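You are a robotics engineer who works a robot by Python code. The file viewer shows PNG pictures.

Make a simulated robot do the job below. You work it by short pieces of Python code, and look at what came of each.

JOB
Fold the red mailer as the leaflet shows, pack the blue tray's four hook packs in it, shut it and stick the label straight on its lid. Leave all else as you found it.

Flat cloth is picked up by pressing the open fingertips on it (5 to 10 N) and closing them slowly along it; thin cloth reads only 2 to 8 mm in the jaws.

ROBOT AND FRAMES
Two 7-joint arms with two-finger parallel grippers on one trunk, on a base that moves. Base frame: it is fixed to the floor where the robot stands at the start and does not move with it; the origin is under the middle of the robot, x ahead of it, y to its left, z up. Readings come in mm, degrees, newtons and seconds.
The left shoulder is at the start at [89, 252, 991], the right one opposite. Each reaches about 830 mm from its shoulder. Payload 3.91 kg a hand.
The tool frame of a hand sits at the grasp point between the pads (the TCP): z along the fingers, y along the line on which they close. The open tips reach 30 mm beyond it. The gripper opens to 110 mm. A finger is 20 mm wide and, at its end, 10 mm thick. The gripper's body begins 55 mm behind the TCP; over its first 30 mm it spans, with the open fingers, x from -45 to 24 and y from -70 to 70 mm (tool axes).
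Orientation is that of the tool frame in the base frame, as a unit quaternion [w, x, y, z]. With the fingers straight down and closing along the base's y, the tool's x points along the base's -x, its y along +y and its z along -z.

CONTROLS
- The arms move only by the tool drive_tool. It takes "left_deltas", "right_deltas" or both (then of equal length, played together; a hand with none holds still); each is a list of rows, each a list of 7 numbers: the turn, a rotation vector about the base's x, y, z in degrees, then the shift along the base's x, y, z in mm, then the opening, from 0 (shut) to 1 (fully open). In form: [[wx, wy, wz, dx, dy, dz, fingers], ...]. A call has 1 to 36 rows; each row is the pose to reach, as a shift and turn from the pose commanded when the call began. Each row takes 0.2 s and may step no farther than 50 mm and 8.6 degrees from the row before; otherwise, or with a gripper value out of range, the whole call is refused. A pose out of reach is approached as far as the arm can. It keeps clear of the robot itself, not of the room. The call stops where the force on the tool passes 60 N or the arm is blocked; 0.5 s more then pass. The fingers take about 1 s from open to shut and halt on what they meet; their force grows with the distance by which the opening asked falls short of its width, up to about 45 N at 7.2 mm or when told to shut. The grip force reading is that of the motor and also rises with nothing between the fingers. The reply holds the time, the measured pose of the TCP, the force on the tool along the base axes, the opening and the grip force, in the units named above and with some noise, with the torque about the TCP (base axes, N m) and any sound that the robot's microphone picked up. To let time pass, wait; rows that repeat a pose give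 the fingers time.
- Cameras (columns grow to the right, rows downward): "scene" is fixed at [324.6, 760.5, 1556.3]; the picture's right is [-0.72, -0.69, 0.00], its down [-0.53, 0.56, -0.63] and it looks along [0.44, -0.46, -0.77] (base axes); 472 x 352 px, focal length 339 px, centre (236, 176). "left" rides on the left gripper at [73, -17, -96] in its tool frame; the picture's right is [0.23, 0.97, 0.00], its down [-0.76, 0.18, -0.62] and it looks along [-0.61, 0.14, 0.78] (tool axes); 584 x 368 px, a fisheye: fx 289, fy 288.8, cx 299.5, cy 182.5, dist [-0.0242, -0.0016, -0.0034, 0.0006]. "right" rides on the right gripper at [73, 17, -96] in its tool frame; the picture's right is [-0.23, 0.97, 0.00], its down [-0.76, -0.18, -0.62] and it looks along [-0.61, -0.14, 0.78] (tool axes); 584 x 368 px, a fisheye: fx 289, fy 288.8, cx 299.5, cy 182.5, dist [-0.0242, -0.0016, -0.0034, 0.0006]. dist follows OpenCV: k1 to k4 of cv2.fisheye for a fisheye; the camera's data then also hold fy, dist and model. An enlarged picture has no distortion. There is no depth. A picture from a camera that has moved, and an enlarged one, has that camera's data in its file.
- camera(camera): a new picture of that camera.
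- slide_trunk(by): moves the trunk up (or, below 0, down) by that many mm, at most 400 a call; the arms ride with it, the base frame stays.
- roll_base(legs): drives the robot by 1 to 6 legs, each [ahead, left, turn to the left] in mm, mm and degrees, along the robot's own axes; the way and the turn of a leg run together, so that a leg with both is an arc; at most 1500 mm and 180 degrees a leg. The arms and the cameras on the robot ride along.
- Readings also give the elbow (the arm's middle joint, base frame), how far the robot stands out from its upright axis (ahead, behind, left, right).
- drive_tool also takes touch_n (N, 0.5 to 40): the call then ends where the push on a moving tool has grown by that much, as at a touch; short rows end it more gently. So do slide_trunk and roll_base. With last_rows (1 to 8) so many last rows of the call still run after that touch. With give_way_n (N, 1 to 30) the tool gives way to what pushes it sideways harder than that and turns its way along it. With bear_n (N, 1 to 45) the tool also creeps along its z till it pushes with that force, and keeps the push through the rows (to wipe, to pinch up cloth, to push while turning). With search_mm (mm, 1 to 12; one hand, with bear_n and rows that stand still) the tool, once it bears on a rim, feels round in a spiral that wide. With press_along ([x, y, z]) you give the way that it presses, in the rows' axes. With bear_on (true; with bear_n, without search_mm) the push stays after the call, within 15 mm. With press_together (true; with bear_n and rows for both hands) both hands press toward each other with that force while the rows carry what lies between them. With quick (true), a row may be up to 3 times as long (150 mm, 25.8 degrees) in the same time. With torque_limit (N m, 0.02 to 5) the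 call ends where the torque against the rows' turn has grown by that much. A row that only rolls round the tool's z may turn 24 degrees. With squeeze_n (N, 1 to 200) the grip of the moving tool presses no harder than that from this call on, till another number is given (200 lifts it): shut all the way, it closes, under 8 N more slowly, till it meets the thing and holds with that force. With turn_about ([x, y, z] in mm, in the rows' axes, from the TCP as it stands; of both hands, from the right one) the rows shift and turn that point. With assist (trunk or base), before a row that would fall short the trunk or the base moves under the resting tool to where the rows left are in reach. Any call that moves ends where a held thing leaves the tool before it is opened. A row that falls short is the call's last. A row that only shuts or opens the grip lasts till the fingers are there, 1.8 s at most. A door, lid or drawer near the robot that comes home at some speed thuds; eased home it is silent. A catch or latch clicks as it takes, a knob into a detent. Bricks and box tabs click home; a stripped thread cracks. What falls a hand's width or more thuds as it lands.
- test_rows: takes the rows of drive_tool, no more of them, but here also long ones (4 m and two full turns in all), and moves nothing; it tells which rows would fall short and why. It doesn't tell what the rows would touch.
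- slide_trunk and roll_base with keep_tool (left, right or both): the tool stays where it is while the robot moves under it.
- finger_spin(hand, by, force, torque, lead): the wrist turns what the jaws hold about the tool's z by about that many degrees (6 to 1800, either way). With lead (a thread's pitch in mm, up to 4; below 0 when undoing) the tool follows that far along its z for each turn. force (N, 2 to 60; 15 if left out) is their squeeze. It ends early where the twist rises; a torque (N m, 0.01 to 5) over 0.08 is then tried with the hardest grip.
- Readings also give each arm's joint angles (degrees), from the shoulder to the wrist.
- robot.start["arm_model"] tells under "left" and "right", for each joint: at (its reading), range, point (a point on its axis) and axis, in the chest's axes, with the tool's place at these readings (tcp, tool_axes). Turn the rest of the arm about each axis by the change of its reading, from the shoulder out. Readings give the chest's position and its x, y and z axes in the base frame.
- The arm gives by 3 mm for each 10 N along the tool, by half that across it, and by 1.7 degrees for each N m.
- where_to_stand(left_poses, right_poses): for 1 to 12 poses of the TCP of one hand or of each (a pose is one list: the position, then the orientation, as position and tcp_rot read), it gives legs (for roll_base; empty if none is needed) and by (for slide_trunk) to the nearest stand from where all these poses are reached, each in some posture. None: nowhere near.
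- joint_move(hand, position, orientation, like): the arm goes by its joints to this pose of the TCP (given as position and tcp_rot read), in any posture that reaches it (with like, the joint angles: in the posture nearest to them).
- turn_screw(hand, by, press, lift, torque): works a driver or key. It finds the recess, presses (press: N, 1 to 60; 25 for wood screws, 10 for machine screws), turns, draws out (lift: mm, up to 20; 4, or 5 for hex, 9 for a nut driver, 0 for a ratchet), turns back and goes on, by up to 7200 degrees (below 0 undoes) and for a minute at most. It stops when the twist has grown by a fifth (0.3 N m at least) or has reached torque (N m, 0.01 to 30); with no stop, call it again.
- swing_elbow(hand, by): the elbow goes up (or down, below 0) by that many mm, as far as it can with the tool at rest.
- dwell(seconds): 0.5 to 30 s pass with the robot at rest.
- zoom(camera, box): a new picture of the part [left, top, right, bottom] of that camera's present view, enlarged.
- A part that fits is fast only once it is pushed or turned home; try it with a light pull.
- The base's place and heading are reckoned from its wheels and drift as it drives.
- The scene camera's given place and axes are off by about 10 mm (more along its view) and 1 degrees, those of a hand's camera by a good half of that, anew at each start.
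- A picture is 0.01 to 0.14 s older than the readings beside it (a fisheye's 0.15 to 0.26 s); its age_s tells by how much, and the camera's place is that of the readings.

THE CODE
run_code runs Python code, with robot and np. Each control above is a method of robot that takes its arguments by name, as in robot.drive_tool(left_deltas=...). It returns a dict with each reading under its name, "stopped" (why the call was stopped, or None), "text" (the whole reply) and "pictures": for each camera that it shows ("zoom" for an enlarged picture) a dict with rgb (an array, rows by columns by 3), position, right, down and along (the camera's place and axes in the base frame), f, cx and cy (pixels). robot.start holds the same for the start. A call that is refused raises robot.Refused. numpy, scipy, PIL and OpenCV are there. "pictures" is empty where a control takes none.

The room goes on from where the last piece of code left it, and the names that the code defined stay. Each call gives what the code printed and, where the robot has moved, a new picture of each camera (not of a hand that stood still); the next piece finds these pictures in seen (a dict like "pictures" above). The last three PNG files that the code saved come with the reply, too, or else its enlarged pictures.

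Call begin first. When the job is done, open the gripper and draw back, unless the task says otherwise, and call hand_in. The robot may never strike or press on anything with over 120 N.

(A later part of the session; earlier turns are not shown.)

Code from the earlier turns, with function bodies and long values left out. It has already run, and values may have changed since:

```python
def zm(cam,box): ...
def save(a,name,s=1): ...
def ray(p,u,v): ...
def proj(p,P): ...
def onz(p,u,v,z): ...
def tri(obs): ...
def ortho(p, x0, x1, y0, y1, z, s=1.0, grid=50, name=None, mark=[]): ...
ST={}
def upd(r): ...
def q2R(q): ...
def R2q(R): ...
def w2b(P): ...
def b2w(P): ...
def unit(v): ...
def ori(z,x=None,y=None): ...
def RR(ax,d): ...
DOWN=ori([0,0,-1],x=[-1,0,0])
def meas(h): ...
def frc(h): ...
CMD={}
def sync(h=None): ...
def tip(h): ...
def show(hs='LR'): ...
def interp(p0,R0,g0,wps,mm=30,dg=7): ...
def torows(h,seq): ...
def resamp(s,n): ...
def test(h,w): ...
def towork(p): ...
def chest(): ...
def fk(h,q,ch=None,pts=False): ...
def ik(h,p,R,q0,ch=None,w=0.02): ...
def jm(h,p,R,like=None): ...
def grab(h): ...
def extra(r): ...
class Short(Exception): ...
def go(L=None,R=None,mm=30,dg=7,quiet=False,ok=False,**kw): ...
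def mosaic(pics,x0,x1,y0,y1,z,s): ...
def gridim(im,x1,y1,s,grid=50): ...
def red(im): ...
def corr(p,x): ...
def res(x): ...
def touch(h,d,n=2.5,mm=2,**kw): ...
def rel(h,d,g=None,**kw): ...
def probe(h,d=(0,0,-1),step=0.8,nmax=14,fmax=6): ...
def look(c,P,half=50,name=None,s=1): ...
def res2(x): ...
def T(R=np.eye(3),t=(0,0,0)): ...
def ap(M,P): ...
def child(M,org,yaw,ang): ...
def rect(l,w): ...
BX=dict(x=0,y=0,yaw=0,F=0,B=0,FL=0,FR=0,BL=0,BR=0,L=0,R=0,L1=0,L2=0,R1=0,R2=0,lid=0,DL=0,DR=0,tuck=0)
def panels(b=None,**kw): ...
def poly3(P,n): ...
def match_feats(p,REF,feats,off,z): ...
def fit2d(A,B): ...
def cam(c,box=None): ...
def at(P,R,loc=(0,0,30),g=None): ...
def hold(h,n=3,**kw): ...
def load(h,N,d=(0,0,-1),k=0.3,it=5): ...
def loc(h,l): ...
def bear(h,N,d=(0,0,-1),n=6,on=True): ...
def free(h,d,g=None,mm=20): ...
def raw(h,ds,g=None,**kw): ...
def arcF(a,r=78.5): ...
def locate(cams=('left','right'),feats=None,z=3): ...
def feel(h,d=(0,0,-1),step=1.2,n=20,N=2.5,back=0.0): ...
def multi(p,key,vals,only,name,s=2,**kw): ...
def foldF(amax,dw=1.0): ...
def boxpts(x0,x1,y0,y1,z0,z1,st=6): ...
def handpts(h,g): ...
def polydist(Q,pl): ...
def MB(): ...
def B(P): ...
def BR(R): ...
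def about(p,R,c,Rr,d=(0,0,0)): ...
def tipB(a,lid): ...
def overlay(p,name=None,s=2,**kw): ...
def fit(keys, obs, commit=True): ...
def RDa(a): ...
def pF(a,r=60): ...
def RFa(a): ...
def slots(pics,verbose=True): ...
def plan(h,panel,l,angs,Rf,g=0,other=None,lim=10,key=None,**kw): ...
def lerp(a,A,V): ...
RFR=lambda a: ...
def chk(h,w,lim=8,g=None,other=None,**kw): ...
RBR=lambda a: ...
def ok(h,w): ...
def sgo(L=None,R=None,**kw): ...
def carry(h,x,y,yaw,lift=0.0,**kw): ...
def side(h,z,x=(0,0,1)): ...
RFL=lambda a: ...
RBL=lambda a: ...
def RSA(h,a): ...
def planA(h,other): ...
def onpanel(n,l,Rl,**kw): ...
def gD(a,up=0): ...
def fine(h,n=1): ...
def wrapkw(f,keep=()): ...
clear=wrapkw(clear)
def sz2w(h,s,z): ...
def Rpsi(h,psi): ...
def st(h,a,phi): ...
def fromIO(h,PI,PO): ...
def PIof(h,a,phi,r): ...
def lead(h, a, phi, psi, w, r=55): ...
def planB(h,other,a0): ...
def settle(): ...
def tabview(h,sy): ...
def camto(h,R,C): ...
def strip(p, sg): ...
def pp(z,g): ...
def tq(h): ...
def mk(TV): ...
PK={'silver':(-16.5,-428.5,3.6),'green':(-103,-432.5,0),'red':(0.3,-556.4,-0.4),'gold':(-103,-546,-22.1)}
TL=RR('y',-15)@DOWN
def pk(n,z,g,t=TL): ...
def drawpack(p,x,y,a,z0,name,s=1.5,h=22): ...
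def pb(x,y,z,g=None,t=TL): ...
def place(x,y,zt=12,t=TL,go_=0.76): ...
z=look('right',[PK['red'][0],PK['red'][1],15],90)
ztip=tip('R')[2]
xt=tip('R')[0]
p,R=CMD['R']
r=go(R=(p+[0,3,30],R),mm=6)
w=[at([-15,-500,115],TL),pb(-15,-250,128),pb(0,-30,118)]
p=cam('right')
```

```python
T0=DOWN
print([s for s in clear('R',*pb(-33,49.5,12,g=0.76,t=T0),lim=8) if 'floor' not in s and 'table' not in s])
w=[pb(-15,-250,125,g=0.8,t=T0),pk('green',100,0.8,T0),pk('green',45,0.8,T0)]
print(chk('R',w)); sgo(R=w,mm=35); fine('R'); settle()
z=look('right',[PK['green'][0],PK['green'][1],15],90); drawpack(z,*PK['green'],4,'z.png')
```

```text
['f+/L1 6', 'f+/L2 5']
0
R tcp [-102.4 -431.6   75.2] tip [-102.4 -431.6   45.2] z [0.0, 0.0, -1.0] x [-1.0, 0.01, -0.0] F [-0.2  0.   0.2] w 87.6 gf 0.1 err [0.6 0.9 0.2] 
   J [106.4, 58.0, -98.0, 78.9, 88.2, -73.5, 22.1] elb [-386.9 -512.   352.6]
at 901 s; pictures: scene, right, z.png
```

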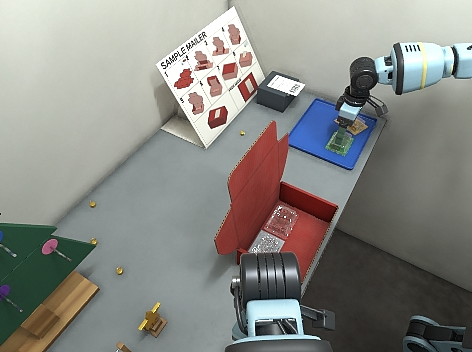

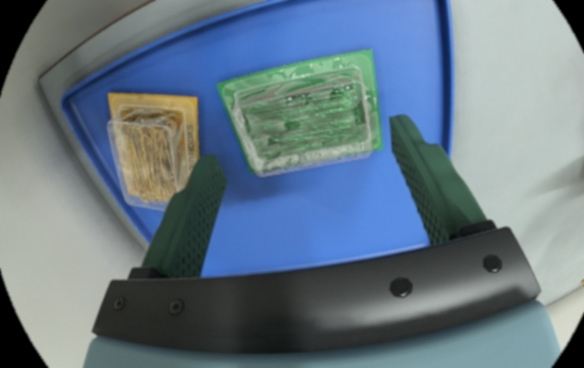

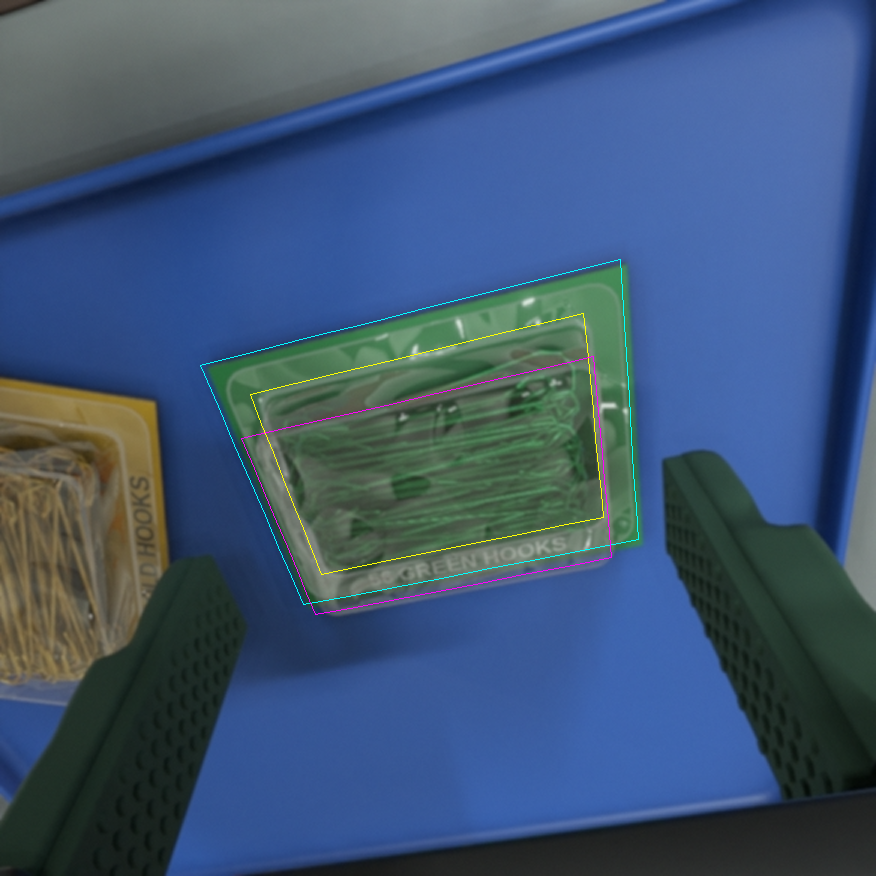

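```python
PK['green']=(-101.7,-431.5,0)
r=go(R=pk('green',12,0.8,T0),mm=4,touch_n=4)
p,R=CMD['R']; r=go(R=[(p,R,0.0)]*8,squeeze_n=10,quiet=True)
r=go(R=(p+[0,0,30],R),mm=6); settle()
assert 70<ST['right_width']<77
w=[pk('green',120,None,T0),pb(-20,-250,125,t=T0),pb(-25,35,118,t=T0)]
print(chk('R',w)); sgo(R=w,mm=25,quiet=True)
def place2(x,y,zt=12,t=TL,go_=0.76,out=None):
    w=[pb(x+4,y-3*np.sign(y),95,t=t),pb(x,y,45,t=t),pb(x,y,zt+14,t=t)]
    print(chk('R',w,lim=2)); sgo(R=w,mm=12,quiet=True); fine('R'); print(frc('R'))
    r=go(R=pb(x,y,zt-1.0,t=t),mm=3,touch_n=2.5); print(r['stopped'])
    p,R=CMD['R']; go(R=[(p,R,go_)]*4,quiet=True); print(frc('R'),ST['right_width'])
    go(R=[(p+[0,0,25],R,go_)],mm=6,quiet=True)
    go(R=[pb(x,y*0.6,115,t=t)],mm=20); settle()
place2(-33,49.5,t=T0)
p=cam('right'); drawpack(p,*B([-33,49.5,0])[:2],BX['yaw'],4,'z.png',2)
```

```text
R tcp [-102.9 -433.9   43.3] tip [-102.8 -433.8   13.3] z [0.0, 0.0, -1.0] x [-1.0, -0.0, -0.0] F [ 0.1 -1.2 -0.1] w 87.6 gf 0.1 err [-1.2 -2.4  1.3] 
   J [102.5, 56.3, -98.0, 75.9, 87.4, -69.9, 20.7] elb [-379.7 -507.2  341.2]
R tcp [-102.7 -432.1   72.4] tip [-102.6 -432.    42.4] z [0.0, 0.0, -1.0] x [-1.0, -0.0, -0.0] F [-0.1  0.4 -0.5] w 73.1 gf 11.9 err [-1.  -0.6  0.4] 
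   J [108.1, 58.0, -100.1, 79.2, 89.1, -72.6, 21.7] elb [-388.1 -515.   355.8]
0
0
[-0.2 -0.5  0.1]
  >> ["stopped in row 5 (right hand): the force on the tool changed by as much as was asked; the commanded pose now lies on the row's line, as far along as the tool got"]
R tcp [-142.3   36.3   43.1] tip [-142.2   36.3   13.1] z [0.0, 0.0, -1.0] x [-1.0, -0.0, -0.0] F [-0.   0.3  1.4] w 73.1 gf 12.2 err [0. 0. 0.] 
   J [103.4, 3.6, -100.8, 73.2, 81.3, -75.5, 72.1] elb [-262.2 -239.3  313.4]
stopped in row 5 (right hand): the force on the tool changed by as much as was asked; the commanded pose now lies on the row's line, as far along as the tool got
[-0.5  0.4 -0.3] 83.4
R tcp [-145.3   12.1  144. ] tip [-145.3   12.   114. ] z [-0.0, -0.0, -1.0] x [-1.0, -0.01, 0.0] F [-0.2 -0.2 -0.2] w 83.4 gf 0.1 err [-2.1 -2.9 -1. ] 
   J [112.4, 9.6, -95.0, 83.5, 87.5, -84.3, 73.9] elb [-255.1 -272.5  368.2]
at 922 s; pictures: scene, right, z.png
```

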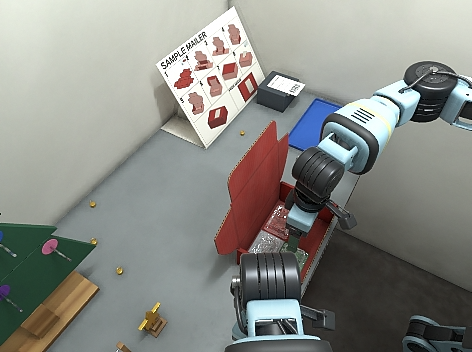

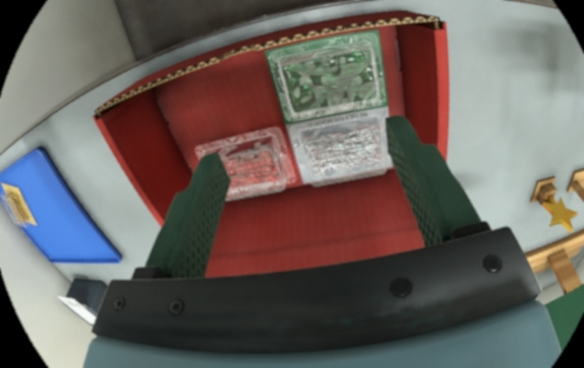

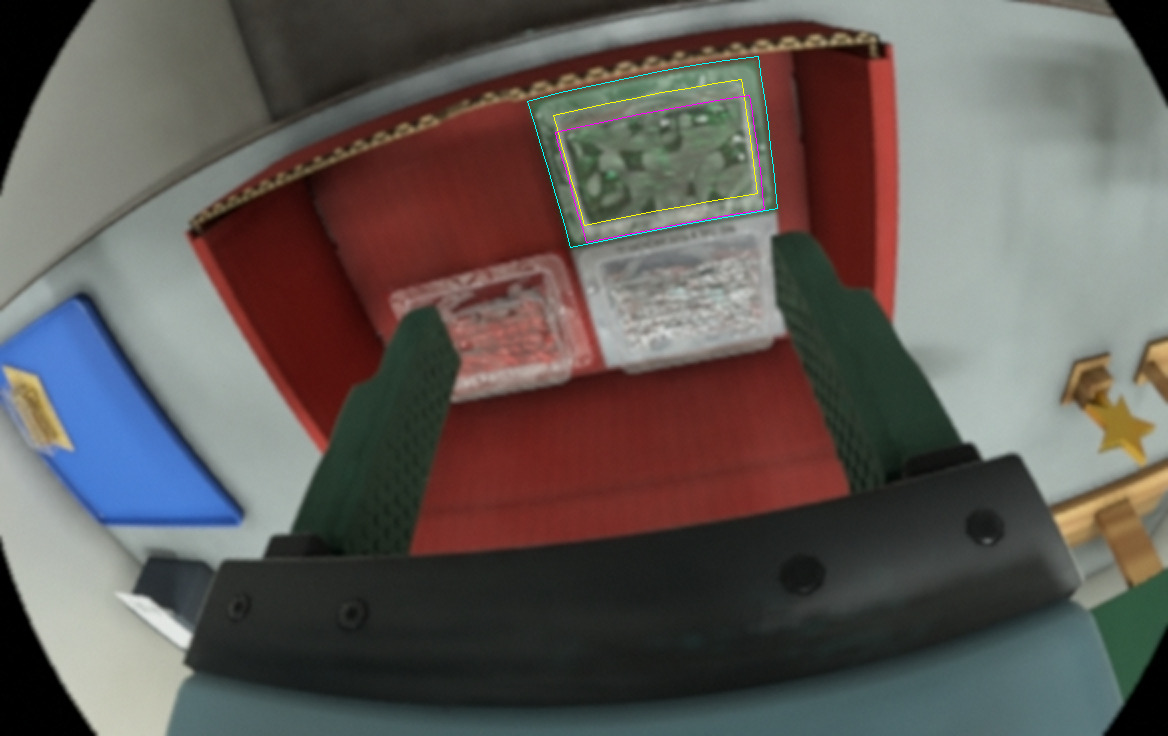

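```python
w=[pb(-20,-250,125,g=0.6,t=T0),at([-100,-470,90],RR('z',-22)@DOWN,g=0.6)]
print(chk('R',w)); sgo(R=w,mm=35)
w=[pk('gold',45,0.6,T0)]; print(chk('R',w)); sgo(R=w,mm=12); fine('R'); settle()
z=look('right',[PK['gold'][0],PK['gold'][1],15],90); drawpack(z,PK['gold'][0],PK['gold'][1],PK['gold'][2]+90,4,'z.png')
```

```text
0
R tcp [-100.3 -472.2  120.3] tip [-100.5 -472.    90.3] z [-0.0, 0.01, -1.0] x [-0.93, 0.37, 0.01] F [-0.2 -0.5  0.6] w 67.8 gf 0.0 err [-0.3 -2.2  0.3] 
   J [110.7, 60.7, -96.1, 75.6, 90.6, -79.5, 36.9] elb [-398.  -524.9  365.8]
0
R tcp [-103.9 -547.5   73.3] tip [-104.  -547.5   43.3] z [-0.0, -0.0, -1.0] x [-0.93, 0.38, 0.0] F [ 0.1 -0.   0.9] w 70.8 gf 0.0 err [-0.9 -1.5 -1.7] 
   J [105.3, 60.0, -96.9, 60.7, 93.4, -73.8, 22.8] elb [-399.1 -518.5  350.2]
at 931 s; pictures: scene, right, z.png
```

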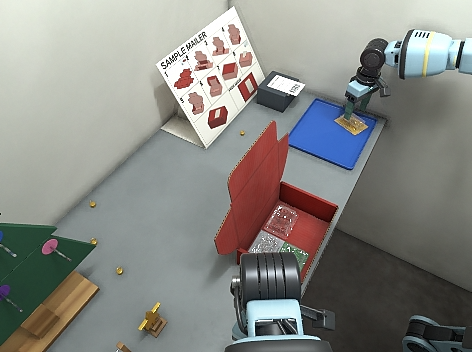

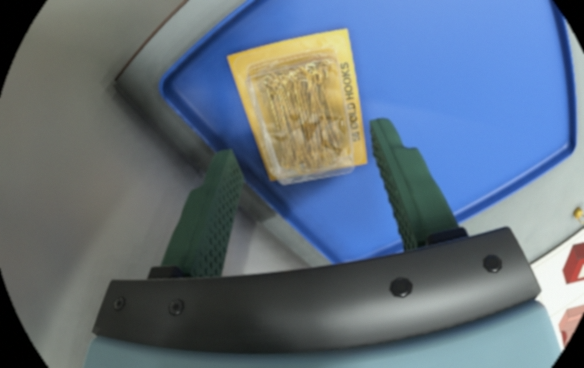

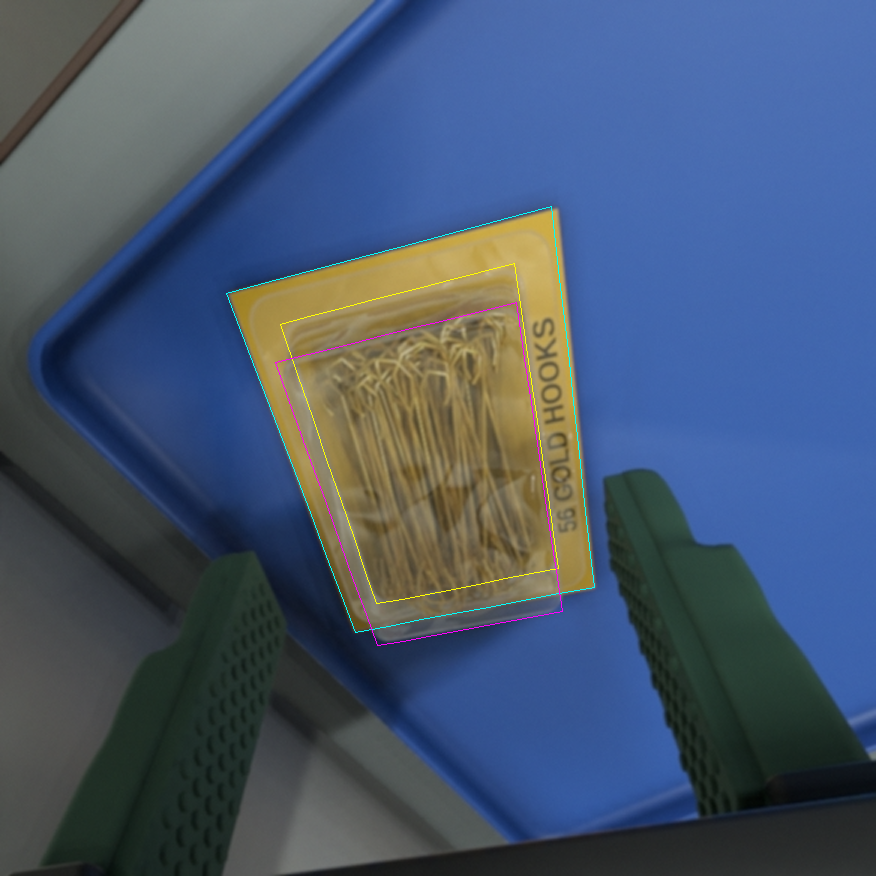

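```python
PK['gold']=(-102.7,-545.3,-22.1)
r=go(R=pk('gold',12,0.6,T0),mm=4,touch_n=4); fine('R'); show('R'); t0=tip('R')
p,R=CMD['R']; r=go(R=[(p,R,0.0)]*8,squeeze_n=10,quiet=True)
r=go(R=(p+[0,0,30],R),mm=6); settle()
assert 42<ST['right_width']<55
T9=RR('z',90)@DOWN
w=[at([-103,-500,110],RR('z',-22)@DOWN),at([-130,-380,122],RR('z',20)@DOWN),pb(-30,-200,122,t=T9),pb(-28,-45,118,t=T9)]
print(chk('R',w)); sgo(R=w,mm=25); settle()
p=cam('right'); q=tip('R'); drawpack(p,q[0],q[1],BX['yaw'],q[2]-8,'z.png',2)
```

```text
R tcp [-102.4 -546.2   44.1] tip [-102.3 -546.1   14.1] z [0.0, 0.01, -1.0] x [-0.93, 0.38, -0.0] F [ 0.  -0.4  0.4] w 65.4 gf 0.2 err [ 0.3 -0.9  2.1] 
   J [101.4, 58.2, -96.1, 57.8, 93.7, -70.4, 21.6] elb [-392.3 -513.3  335.5]
R tcp [-102.4 -545.    41.9] tip [-102.6 -545.    11.9] z [-0.0, 0.0, -1.0] x [-0.93, 0.38, 0.0] F [-0.7  0.4  0. ] w 65.4 gf 0.1 err [ 0.3  0.3 -0.1] 
   J [101.3, 57.9, -96.3, 57.7, 93.5, -70.5, 21.8] elb [-391.8 -514.4  331.1]
R tcp [-103.6 -545.    71.9] tip [-103.7 -544.9   41.9] z [-0.0, 0.0, -1.0] x [-0.93, 0.38, 0.0] F [-0.1 -0.7 -0.5] w 49.6 gf 8.7 err [-0.9  0.3 -0.1] 
   J [104.0, 59.8, -95.2, 60.8, 92.3, -74.2, 23.2] elb [-397.4 -521.2  343.9]
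0
R tcp [-137.   -58.5  147.1] tip [-136.9  -58.7  117.1] z [0.0, -0.01, -1.0] x [0.01, -1.0, 0.01] F [-0.6  0.   0.4] w 49.6 gf 8.8 err [ 0.8  1.3 -0.9] 
   J [113.1, 20.6, -95.8, 91.0, 87.4, -83.7, -19.4] elb [-265.4 -337.   369.8]
at 945 s; pictures: scene, right, z.png
```

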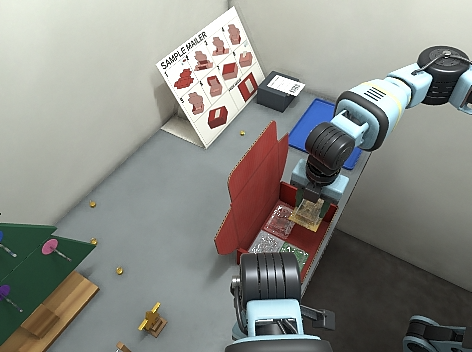

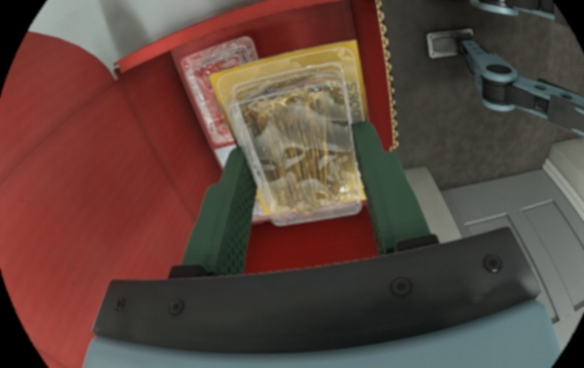

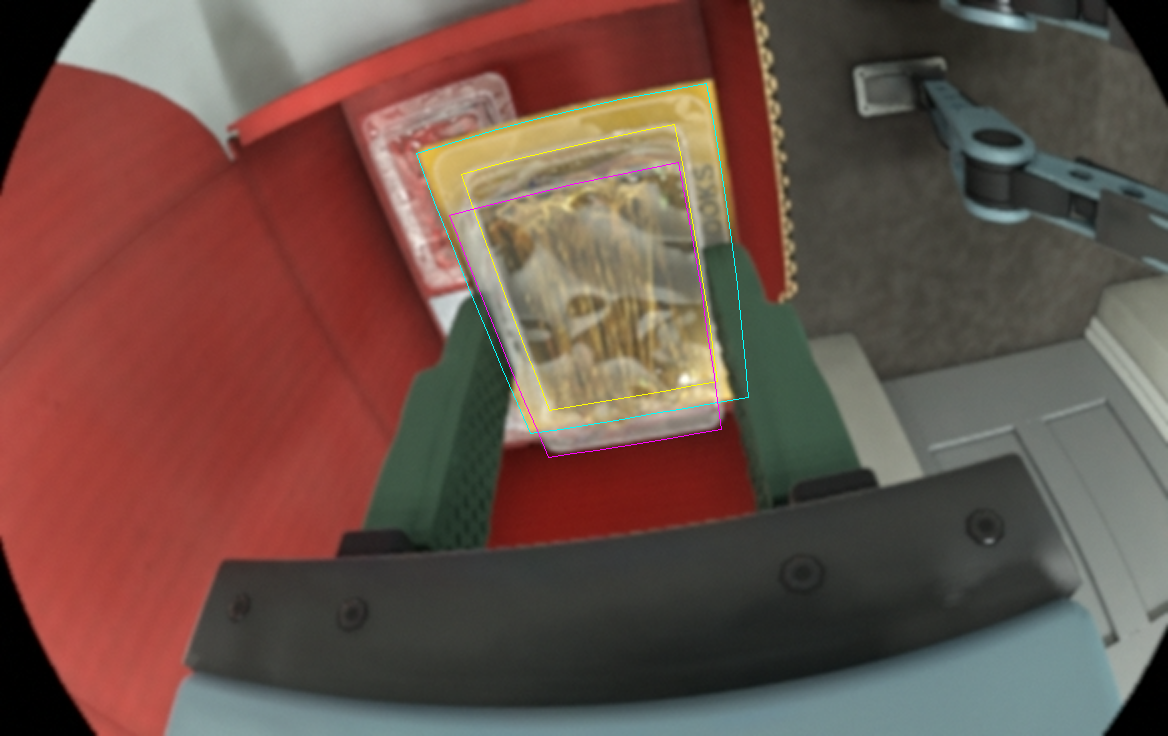

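```python
place2(-32,-49.5,t=T9,go_=0.525)
sgo(R=[pb(-45,0,150,g=1,t=T0)]); settle()
p=cam('right'); overlay(p,'right_ov.png',2,only=['floor','F','B','L1','R1','L2','R2','lid','DL','DR'])
ortho(p,-220,0,-150,120,4,4,name='inbox.png')
```

```text
0
[ 0.3 -0.4  0.1]
  >> ["stopped in row 5 (right hand): the force on the tool changed by as much as was asked; the commanded pose now lies on the row's line, as far along as the tool got"]
R tcp [-141.2  -64.5   43.3] tip [-141.2  -64.4   13.3] z [-0.0, 0.0, -1.0] x [0.01, -1.0, -0.0] F [-0.3 -0.   0.7] w 49.6 gf 8.1 err [0. 0. 0.] 
   J [103.8, 19.5, -100.6, 86.6, 79.5, -75.0, -20.7] elb [-270.8 -330.1  317.9]
stopped in row 5 (right hand): the force on the tool changed by as much as was asked; the commanded pose now lies on the row's line, as far along as the tool got
[1.1 0.7 1. ] 57.4
R tcp [-143.8  -43.7  144.9] tip [-143.9  -43.6  114.9] z [-0.0, 0.0, -1.0] x [0.01, -1.0, -0.0] F [ 0.2  1.7 -0.3] w 57.4 gf 0.1 err [-2.   0.8 -0.1] 
   J [112.4, 18.9, -94.9, 90.9, 86.9, -84.1, -17.8] elb [-266.1 -325.7  369.9]
R tcp [-156.1  -13.   179.8] tip [-155.9  -13.   149.8] z [0.0, -0.0, -1.0] x [-1.0, -0.0, -0.0] F [-0.3 -0.4  0.3] w 109.8 gf 0.1 err [-1.   1.9 -0.2] 
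   J [114.9, 15.1, -92.1, 91.3, 89.0, -87.8, 76.2] elb [-259.6 -305.8  382.8]
at 957 s; pictures: scene, right, right_ov.png, inbox.png
```

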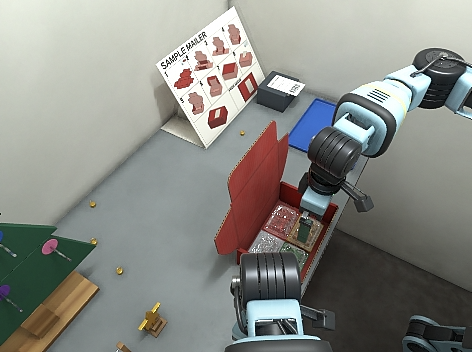

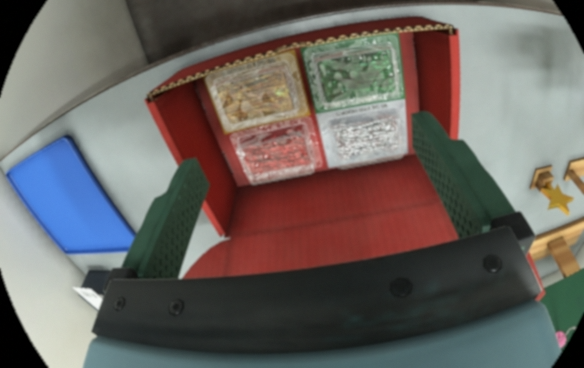

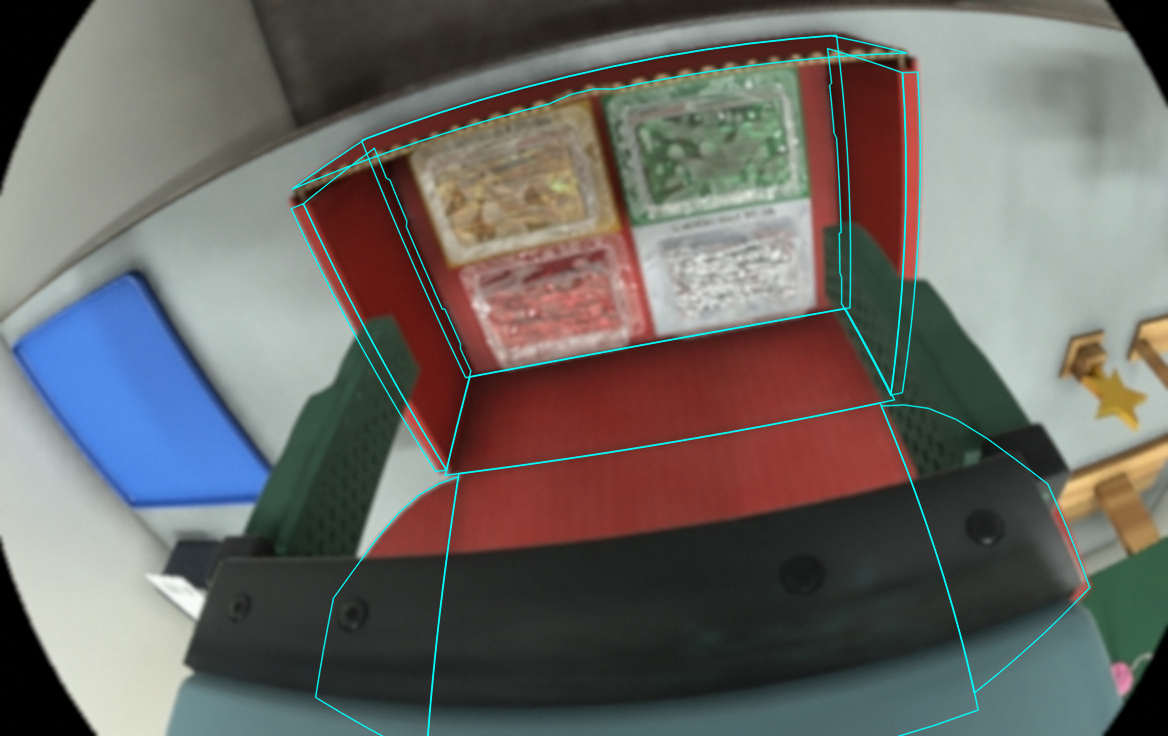

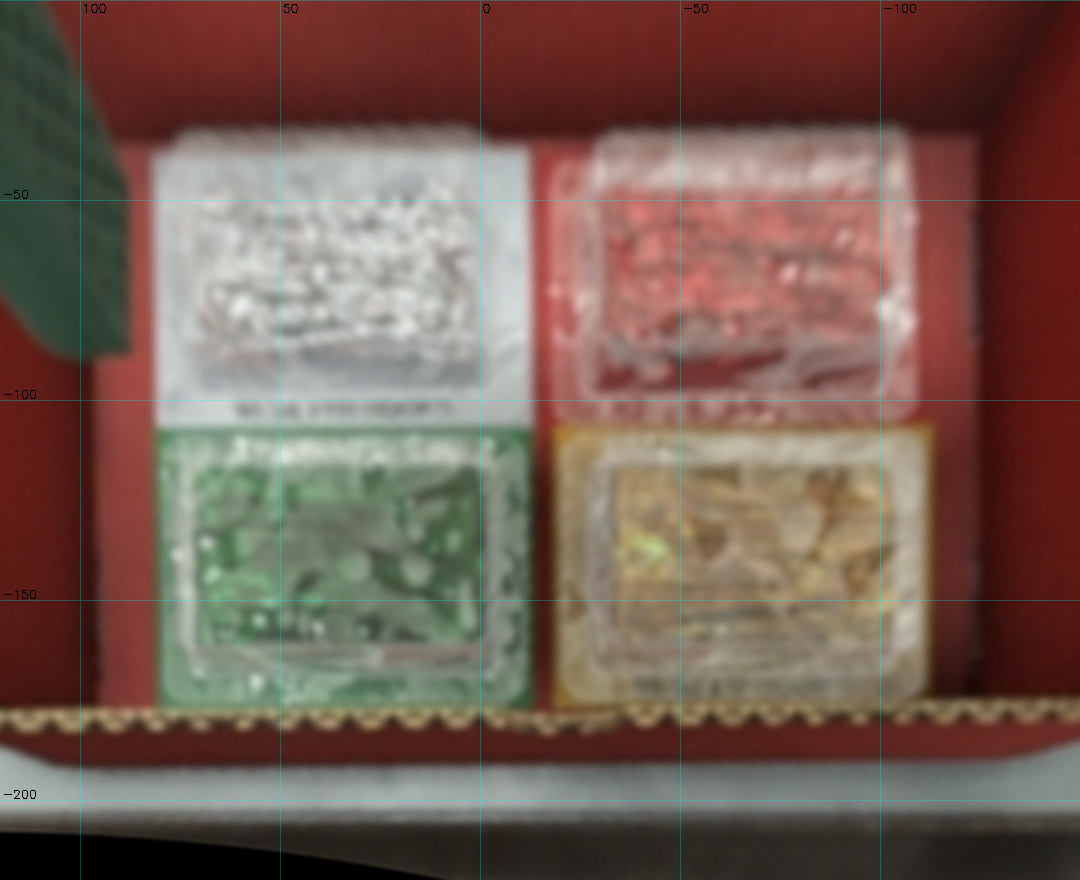

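```python
RlT=ori([-np.cos(np.radians(30)),np.sin(np.radians(30)),0],x=[0,-1,0])
def gT(a,up=0,g=None,**kw):
    p,R=onpanel('tuck',[22,-30,0],RlT,tuck=a,**kw); return at(p-R[:,2]*up,R,g=g)
HL=at(B([-20,115.75,48]),BR(RR('y',-20)@DOWN),g=0.09)
print('L',clear('L',*HL))
for a in (0,25,50,75,100,105):
    q=gT(a,g=0.03); print(a,q[0],[s for s in clear('R',*q,tuck=a,other=HL,lim=15) if not s.startswith(('f+/tuck','f-/tuck'))])
test('R',[at([-170,-200,280],DOWN),gT(0,75),gT(0)]+[gT(a) for a in (25,50,75,100)])
test('L',[at(B([-20,115.75,130]),HL[1]),HL])
```

```text
L ['f+/FL 3', 'f+/L -0', 'f+/L1 -0', 'f+/L2 6', 'f-/FL 4', 'f-/L 7', 'f-/L1 1', 'f-/L2 1']
0 [ -6.  -59.  281.7] ['body/tuck 13']
25 [-26.6 -59.1 279.5] ['body/tuck 13']
50 [-44.4 -59.2 268.8] ['body/tuck 13']
75 [-56.  -59.3 251.6] ['body/tuck 13']
100 [-59.3 -59.3 231.1] ['f+/lid 13', 'body/tuck 13']
105 [-58.9 -59.3 226.9] ['f+/lid 12', 'body/tuck 13']
every row is in reach
every row is in reach
at 957 s; pictures: scene
```

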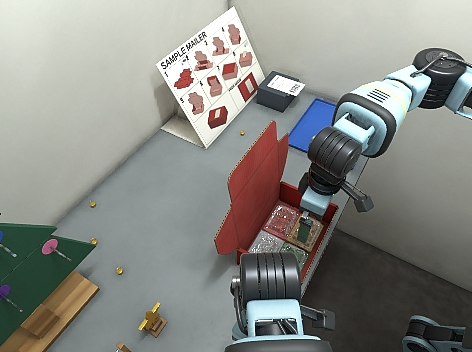

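```python
q=gT(0,75,g=0.45)
w=[at([-170,-130,260],RR('z',45)@DOWN,g=0.45),(q[0]+[-70,0,15],q[1],0.45),q]
print(chk('R',w,lim=12)); sgo(R=w,mm=30); fine('R'); settle()
p=cam('right'); overlay(p,'right_ov.png',2,only=['floor','lid','DL','DR','tuck'])
z=look('scene',B([90,0,200]),70); overlay(z,'scene_ov.png',1.5,only=['lid','DL','DR','tuck'])
```

```text
[-26.4 -96.5 352.2] ['f-/tuck 10']
1
R tcp [  0.7 -97.2 345.7] tip [ -2.3 -82.2 319.9] z [-0.1, 0.5, -0.86] x [-0.05, -0.87, -0.5] F [ 0.2 -0.1 -0.9] w 50.2 gf 0.1 err [-0.9 -0.8 -0.5] 
   J [119.4, 12.9, -69.2, 40.0, 105.4, -97.3, -56.3] elb [-261.  -292.8  428.5]
at 962 s; pictures: scene, right, right_ov.png, scene_ov.png
```

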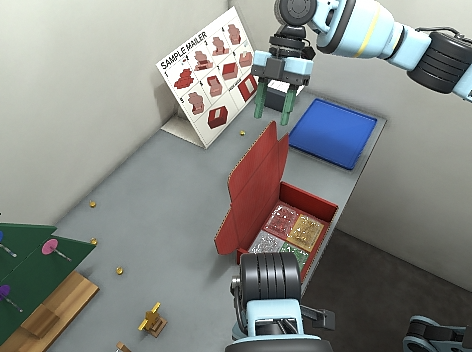

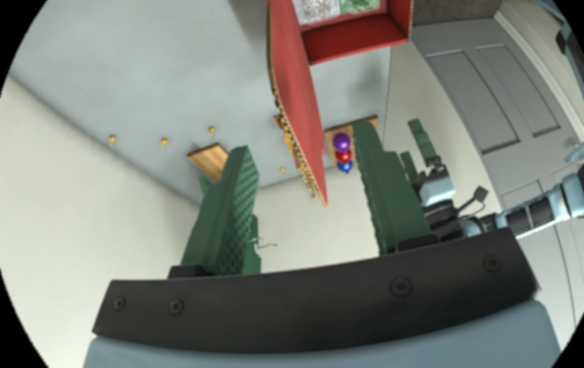

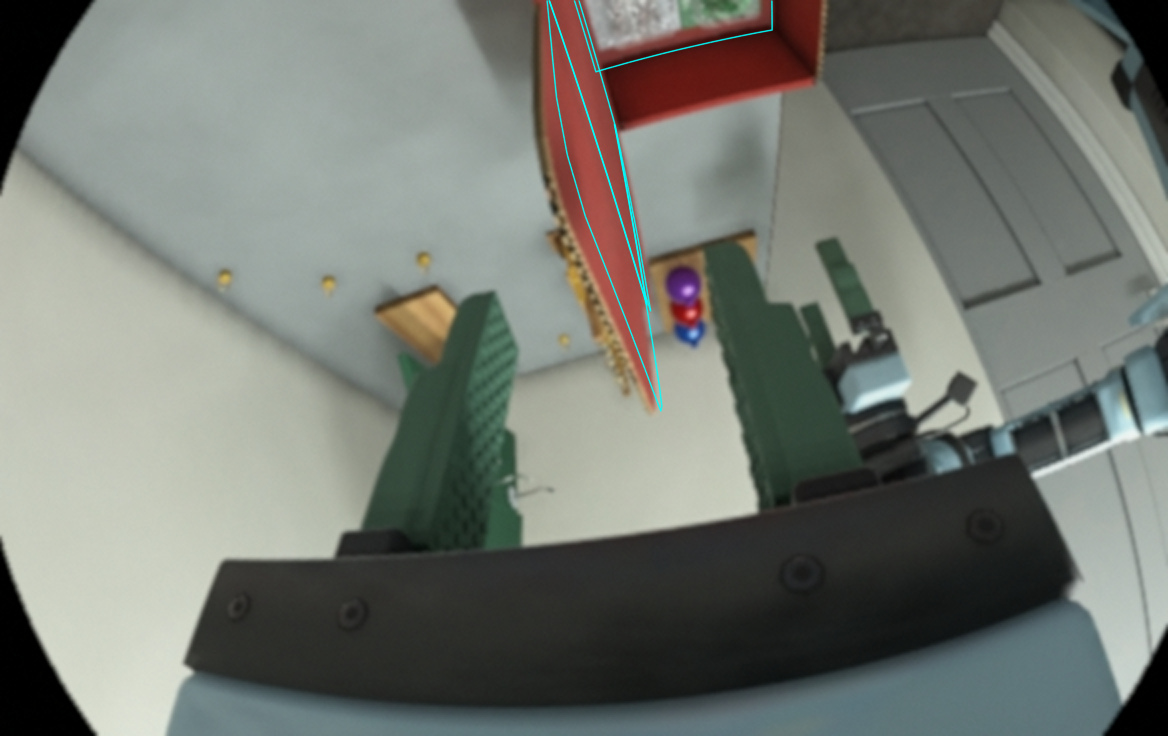

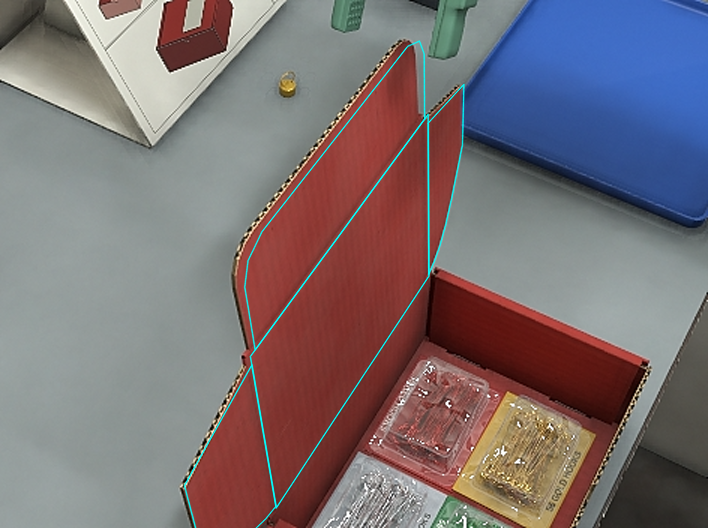

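```python
BX['tuck']=-5; BX['lid']=-5.5
w=[at(B([-20,115.75,130]),HL[1],g=0.3),(HL[0],HL[1],0.3)]
print(chk('L',w,lim=3)); sgo(L=w[:1],mm=30,quiet=True); fine('L'); sgo(L=w[1:],mm=12,quiet=True); fine('L')
p,R=CMD['L']; go(L=[(p,R,0)]*5,squeeze_n=30)
w=[gT(-5,0,g=0.35)]; print(chk('R',w,lim=6)); sgo(R=w,mm=10,quiet=True); fine('R')
p,R=CMD['R']; go(R=[(p,R,0)]*6,squeeze_n=35); settle(); show(); print(tq('R'),tq('L'))
```

```text
0
L tcp [-139.9  100.6   74.5] tip [-129.5  100.6   46.4] z [0.35, 0.0, -0.94] x [-0.94, -0.0, -0.35] F [ 0.4 -0.2 -0.1] w 8.9 gf 30.8 err [ 1.1 -0.4 -1.7] 
   J [98.5, 28.9, -92.9, 105.5, 52.5, -79.7, 80.8] elb [-298.2  389.2  299.6]
0
R tcp [ -1.1 -59.3 280.2] tip [ -6.4 -44.2 254.8] z [-0.18, 0.5, -0.85] x [-0.1, -0.86, -0.49] F [ 1. -0.  0.] w 2.3 gf 45.1 err [ 0.7 -0.3 -0.8] 
   J [115.3, 7.2, -72.2, 34.0, 107.0, -94.9, -57.3] elb [-253.7 -259.1  399. ]
L tcp [-140.   100.6   74.5] tip [-129.6  100.7   46.4] z [0.35, 0.0, -0.94] x [-0.94, -0.01, -0.35] F [-0.8 -0.3 -0.5] w 8.9 gf 30.6 err [ 1.  -0.4 -1.7] 
   J [98.5, 28.9, -92.8, 105.5, 52.5, -79.7, 80.9] elb [-298.2  389.2  299.6]
R tcp [ -1.1 -59.3 280.2] tip [ -6.4 -44.2 254.8] z [-0.18, 0.5, -0.85] x [-0.1, -0.86, -0.49] F [ 0.8 -0.8 -0.1] w 2.3 gf 44.8 err [ 0.7 -0.3 -0.8] 
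   J [115.3, 7.2, -72.2, 34.0, 107.0, -94.9, -57.3] elb [-253.7 -259.1  399. ]
[-0.  -0.1 -0.1] [-0.  -0.   0.1]
at 975 s; pictures: scene, right, left
```

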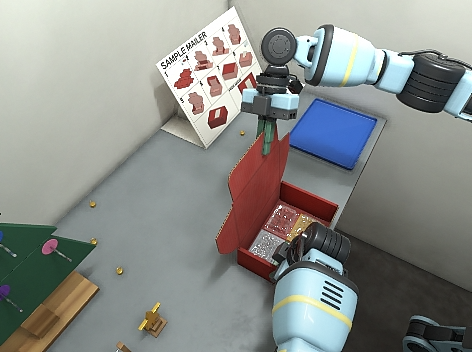

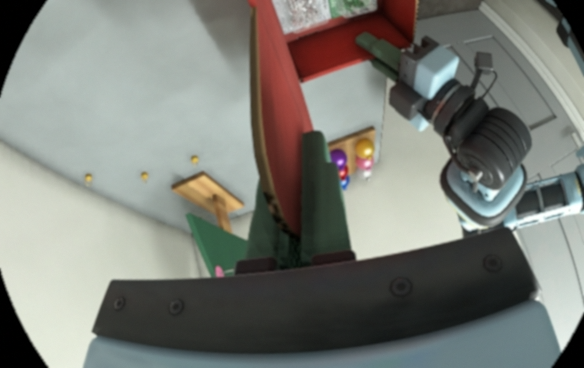

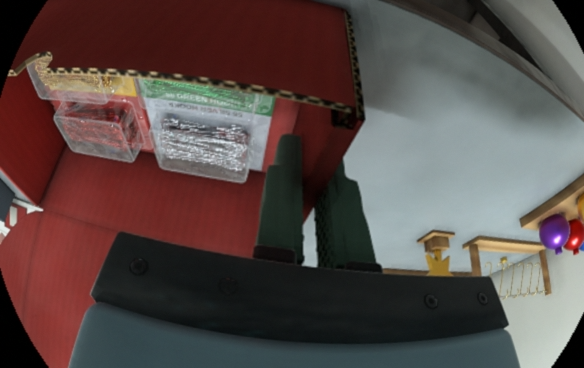

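```python
def hingeM(h,n,**kw):
    M=panels(**kw)[n][0]; p,_=meas(h); m=tq(h)+np.cross((p-M[:3,3])/1000,frc(h)); return round(float(-m@M[:3,1]),2)
a0=-5
for a in (15,35,55,75,90,100):
    w=[gT(x) for x in np.linspace(a0,a,4)[1:]]; a0=a
    sgo(R=w+[w[-1]]*3,dg=4,quiet=True); BX['tuck']=a
    print(a,'FR',frc('R'),'M',hingeM('R','tuck'),'FL',frc('L'),'w',ST['right_width'])
    if np.linalg.norm(frc('R'))>15: break
show('R')
```

```text
15 FR [-1.2  1.3  0.5] M -0.2 FL [0.9 0.2 0.1] w 2.3
35 FR [-2.1  0.4  1.4] M -0.24 FL [0.8 0.4 0.7] w 2.3
55 FR [-1.8  0.4  2.7] M -0.22 FL [ 1.9 -0.6  0.2] w 2.3
75 FR [-0.3 -0.4  3.7] M -0.29 FL [ 0.8 -0.3  0.8] w 2.3
90 FR [-0.4 -2.6  3. ] M -0.22 FL [-0.1 -0.3  0.3] w 2.3
100 FR [-1.6  1.1  1.2] M -0.17 FL [ 1.1 -0.1  0.5] w 2.3
R tcp [-58.8 -59.6 230.9] tip [-33.  -44.3 232.3] z [0.86, 0.51, 0.05] x [0.51, -0.86, 0.03] F [-1.6  1.1  1.2] w 2.3 gf 44.9 err [ 0.5 -0.3 -0.2] 
   J [74.0, 37.4, -68.8, 111.2, -29.5, -35.6, -6.7] elb [-371.4 -427.1  210.2]
at 986 s; pictures: scene, right
```

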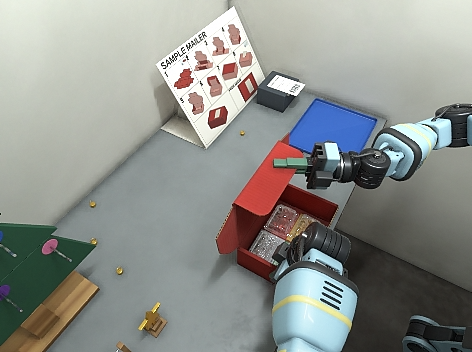

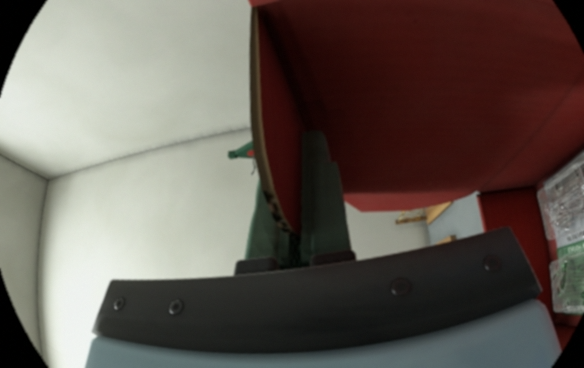

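```python
a0=100
for a in (88,78,68):
    w=[gT(x) for x in np.linspace(a0,a,3)[1:]]; a0=a
    sgo(R=w+[w[-1]]*4,dg=4,quiet=True); BX['tuck']=a
    print(a,'FR',frc('R'),'M',hingeM('R','tuck'),'FL',frc('L'))
p,R=CMD['R']; go(R=[(p,R,0.45)]*4,quiet=True); print(frc('R'))
sgo(R=gT(68,75,g=0.45),mm=15); settle()
p=cam('right'); overlay(p,'right_ov.png',2,only=['floor','lid','DL','DR','tuck'])
z=look('scene',B([90,0,200]),70); overlay(z,'scene_ov.png',1.5,only=['lid','DL','DR','tuck'])
```

```text
88 FR [ 0.1 -0.1  3. ] M -0.08 FL [ 1.4  1.1 -0.2]
78 FR [0.8 1.2 4.4] M -0.08 FL [ 0.4 -0.1  0.3]
68 FR [-0.2  0.2  0.5] M 0.0 FL [-0.7  0.1  0.4]
[ 0.3 -0.1 -0.3]
R tcp [-110.3  -97.4  288.3] tip [-87.7 -82.2 275.9] z [0.76, 0.51, -0.41] x [0.45, -0.86, -0.24] F [-0.7 -0.5  0.8] w 49.6 gf 0.1 err [ 0.1 -0.3  0.4] 
   J [99.5, 49.7, -76.1, 127.2, 31.9, -52.1, -17.0] elb [-357.5 -483.3  330.5]
at 994 s; pictures: scene, right, right_ov.png, scene_ov.png
```

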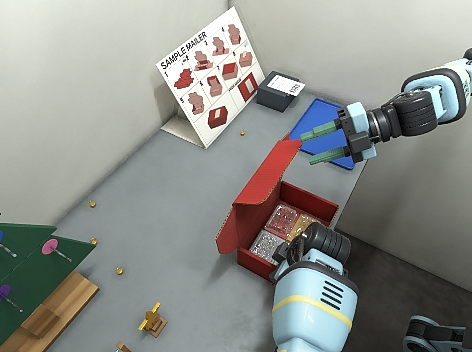

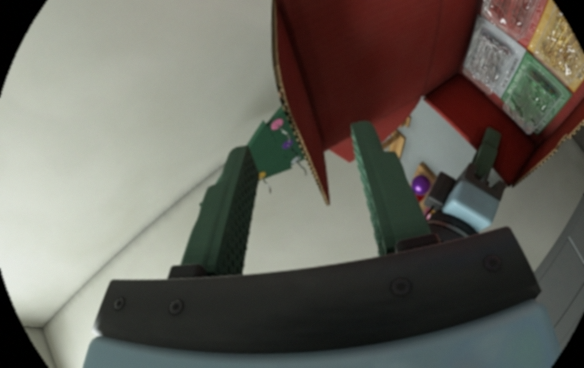

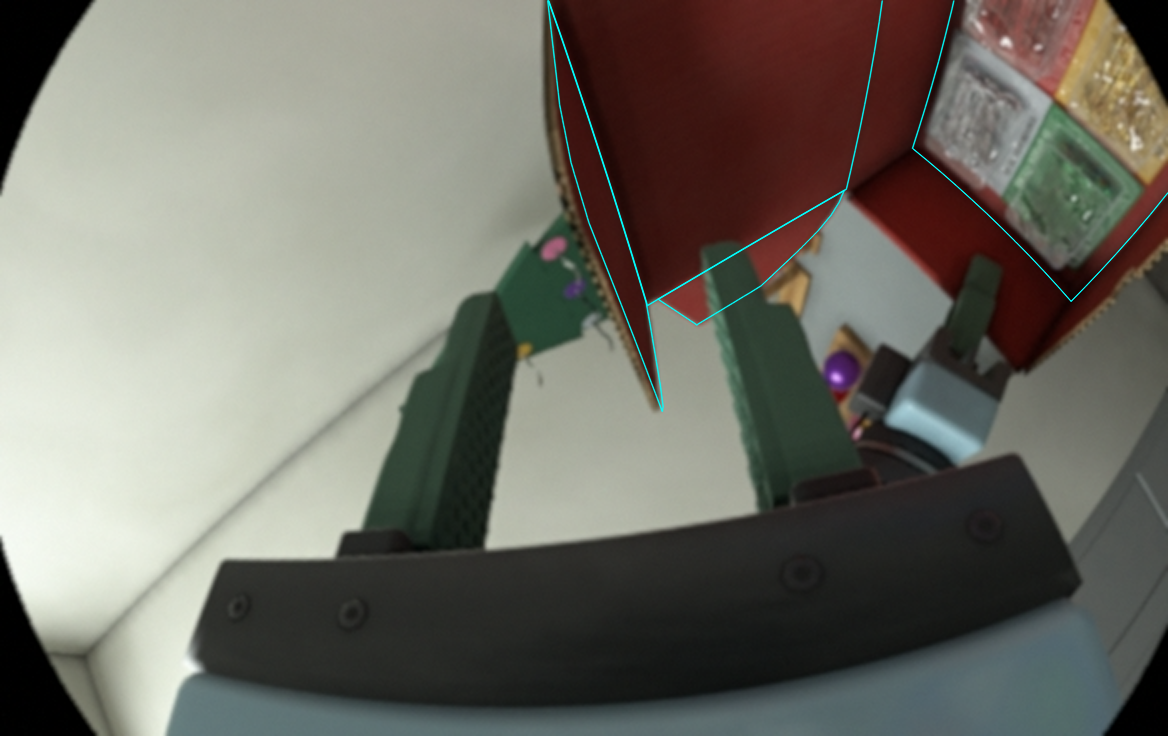

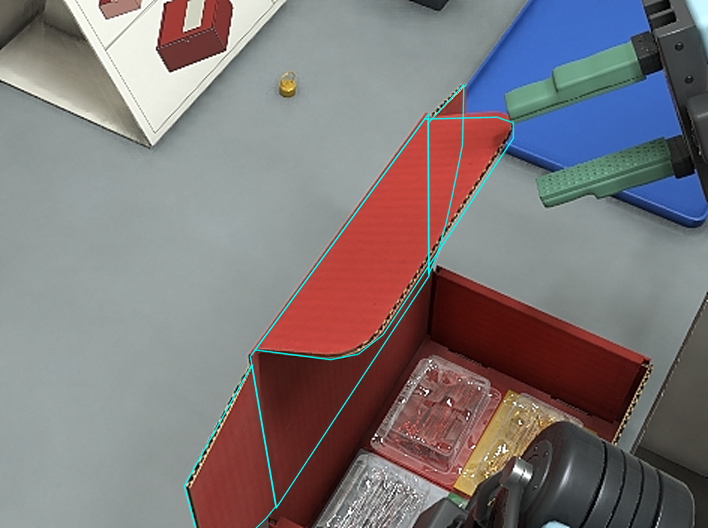

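```python
BX['tuck']=67
def gF(h,at_,ct,psi,g=None,up=0,flip=1,**kw):
    n='DR' if h=='R' else 'DL'; s=1 if h=='R' else -1; c,sn=np.cos(np.radians(psi)),np.sin(np.radians(psi))
    Rl=ori([-c,-s*sn,0],x=[flip*sn,-flip*s*c,0])
    p,R=onpanel(n,[at_,s*ct,0],Rl,**kw); return at(p-R[:,2]*up,R,g=g)
def mind(h,q,names,parts=None,**kw):
    P=panels(**kw); D=handpts(h,q[2]); W=q[0]+np.vstack([D[k] for k in (parts or D)])@q[1].T
    return min(polydist((W-P[k][0][:3,3])@P[k][0][:3,:3],P[k][1]).min()-1.5 for k in names)
for at_,ct,psi in ((25,100,40),(25,105,35),(25,95,45),(30,90,50),(30,100,45),(25,110,30),(35,90,55),(25,85,50)):
    kw=dict(DR=92,lid=-5.5); q=gF('R',at_,ct,psi,g=0.14,**kw); dt=mind('R',q,['tuck'],**kw); dl=mind('R',q,['lid'],**kw)
    o=[]
    for th in (55,50,45,40,35):
        kw=dict(DR=90,lid=91-th); q=gF('R',at_,ct,psi,g=0.14,**kw); o.append(round(mind('R',q,['R1','R','F'],**kw)))
    print(at_,ct,psi,'tuck',round(dt),'lid',round(dl),'walls',o)
```

```text
25 100 40 tuck 4 lid 16 walls [31, 31, 22, 9, 4]
25 105 35 tuck 10 lid 17 walls [27, 27, 19, 7, 2]
25 95 45 tuck 0 lid 16 walls [34, 34, 25, 12, 6]
30 90 50 tuck 1 lid 20 walls [40, 38, 26, 13, 6]
30 100 45 tuck 5 lid 21 walls [41, 41, 27, 16, 8]
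25 110 30 tuck 16 lid 18 walls [23, 21, 15, 6, 1]
35 90 55 tuck 0 lid 25 walls [42, 35, 27, 19, 10]
25 85 50 tuck 0 lid 15 walls [33, 33, 24, 11, 1]
at 994 s; pictures: none, as the robot has not moved
```

```python
GP=(30,102,42)
p,R=CMD['L']; go(L=[(p,R,0.3)]*3,quiet=True); sgo(L=[at(B([-20,115.75,125]),R,g=0.3),at([-150,240,200],R,g=0.4)],quiet=True)
def path(h):
    n='DR' if h=='R' else 'DL'; d0=BX[n]
    return [gF(h,*GP,up=70),gF(h,*GP)]+[gF(h,*GP,**{n:a}) for a in (20,45,70,94)]+[gF(h,*GP,**{n:94,'lid':l}) for l in (10,25,40,52)]+[gF(h,*GP,up=70,**{n:90,'lid':52})]
for h in 'LR':
    pa=path(h); print(np.array([np.r_[q[0],q[1][:,2]] for q in pa]).round(2)); test(h,pa)
for l in (-5.5,10,25,40,52):
    kw=dict(DL=94,DR=94,lid=l); ql=gF('L',*GP,g=0.03,**kw); qr=gF('R',*GP,g=0.03,**kw)
    print(l,[s for s in clear('R',*qr,other=ql,lim=14,**kw) if not s.startswith(('f+/DR','f-/DR'))])
```

```text
[[  -8.2  198.3  248.    -0.1   -0.7   -0.7]
 [ -14.7  146.2  201.6   -0.1   -0.7   -0.7]
 [ -34.   143.   203.8    0.2   -0.7   -0.7]
 [ -52.9  130.7  206.     0.5   -0.5   -0.7]
 [ -64.9  111.6  207.3    0.6   -0.2   -0.7]
 [ -67.8   90.   207.7    0.7    0.1   -0.8]
 [-100.4   89.8  192.9    0.8    0.1   -0.5]
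 [-127.    89.7  170.8    0.9    0.1   -0.3]
 [-147.1   89.6  142.5    1.     0.1   -0.1]
 [-157.4   89.5  116.8    1.     0.1    0.2]
 [-226.7   92.8  105.7    1.     0.     0.2]]
every row is in reach
[[   2.  -225.7  247.1   -0.2    0.7   -0.7]
 [  -9.  -174.   201.2   -0.2    0.7   -0.7]
 [ -32.2 -171.3  203.8    0.2    0.7   -0.7]
 [ -51.3 -159.2  206.     0.4    0.5   -0.7]
 [ -63.5 -140.2  207.3    0.6    0.3   -0.7]
 [ -66.6 -118.7  207.7    0.7   -0.1   -0.8]
 [ -99.2 -118.9  192.9    0.8   -0.1   -0.5]
 [-125.9 -119.   170.8    0.9   -0.1   -0.3]
 [-145.9 -119.1  142.5    1.    -0.1   -0.1]
 [-156.3 -119.2  116.8    1.    -0.1    0.2]
 [-225.5 -123.2  105.7    1.     0.     0.2]]
every row is in reach
-5.5 ['body/tuck 6']
10 ['body/tuck 6']
25 ['body/tuck 6']
40 ['body/tuck 6']
52 ['body/F 12', 'body/tuck 6']
at 998 s; pictures: scene, left
```

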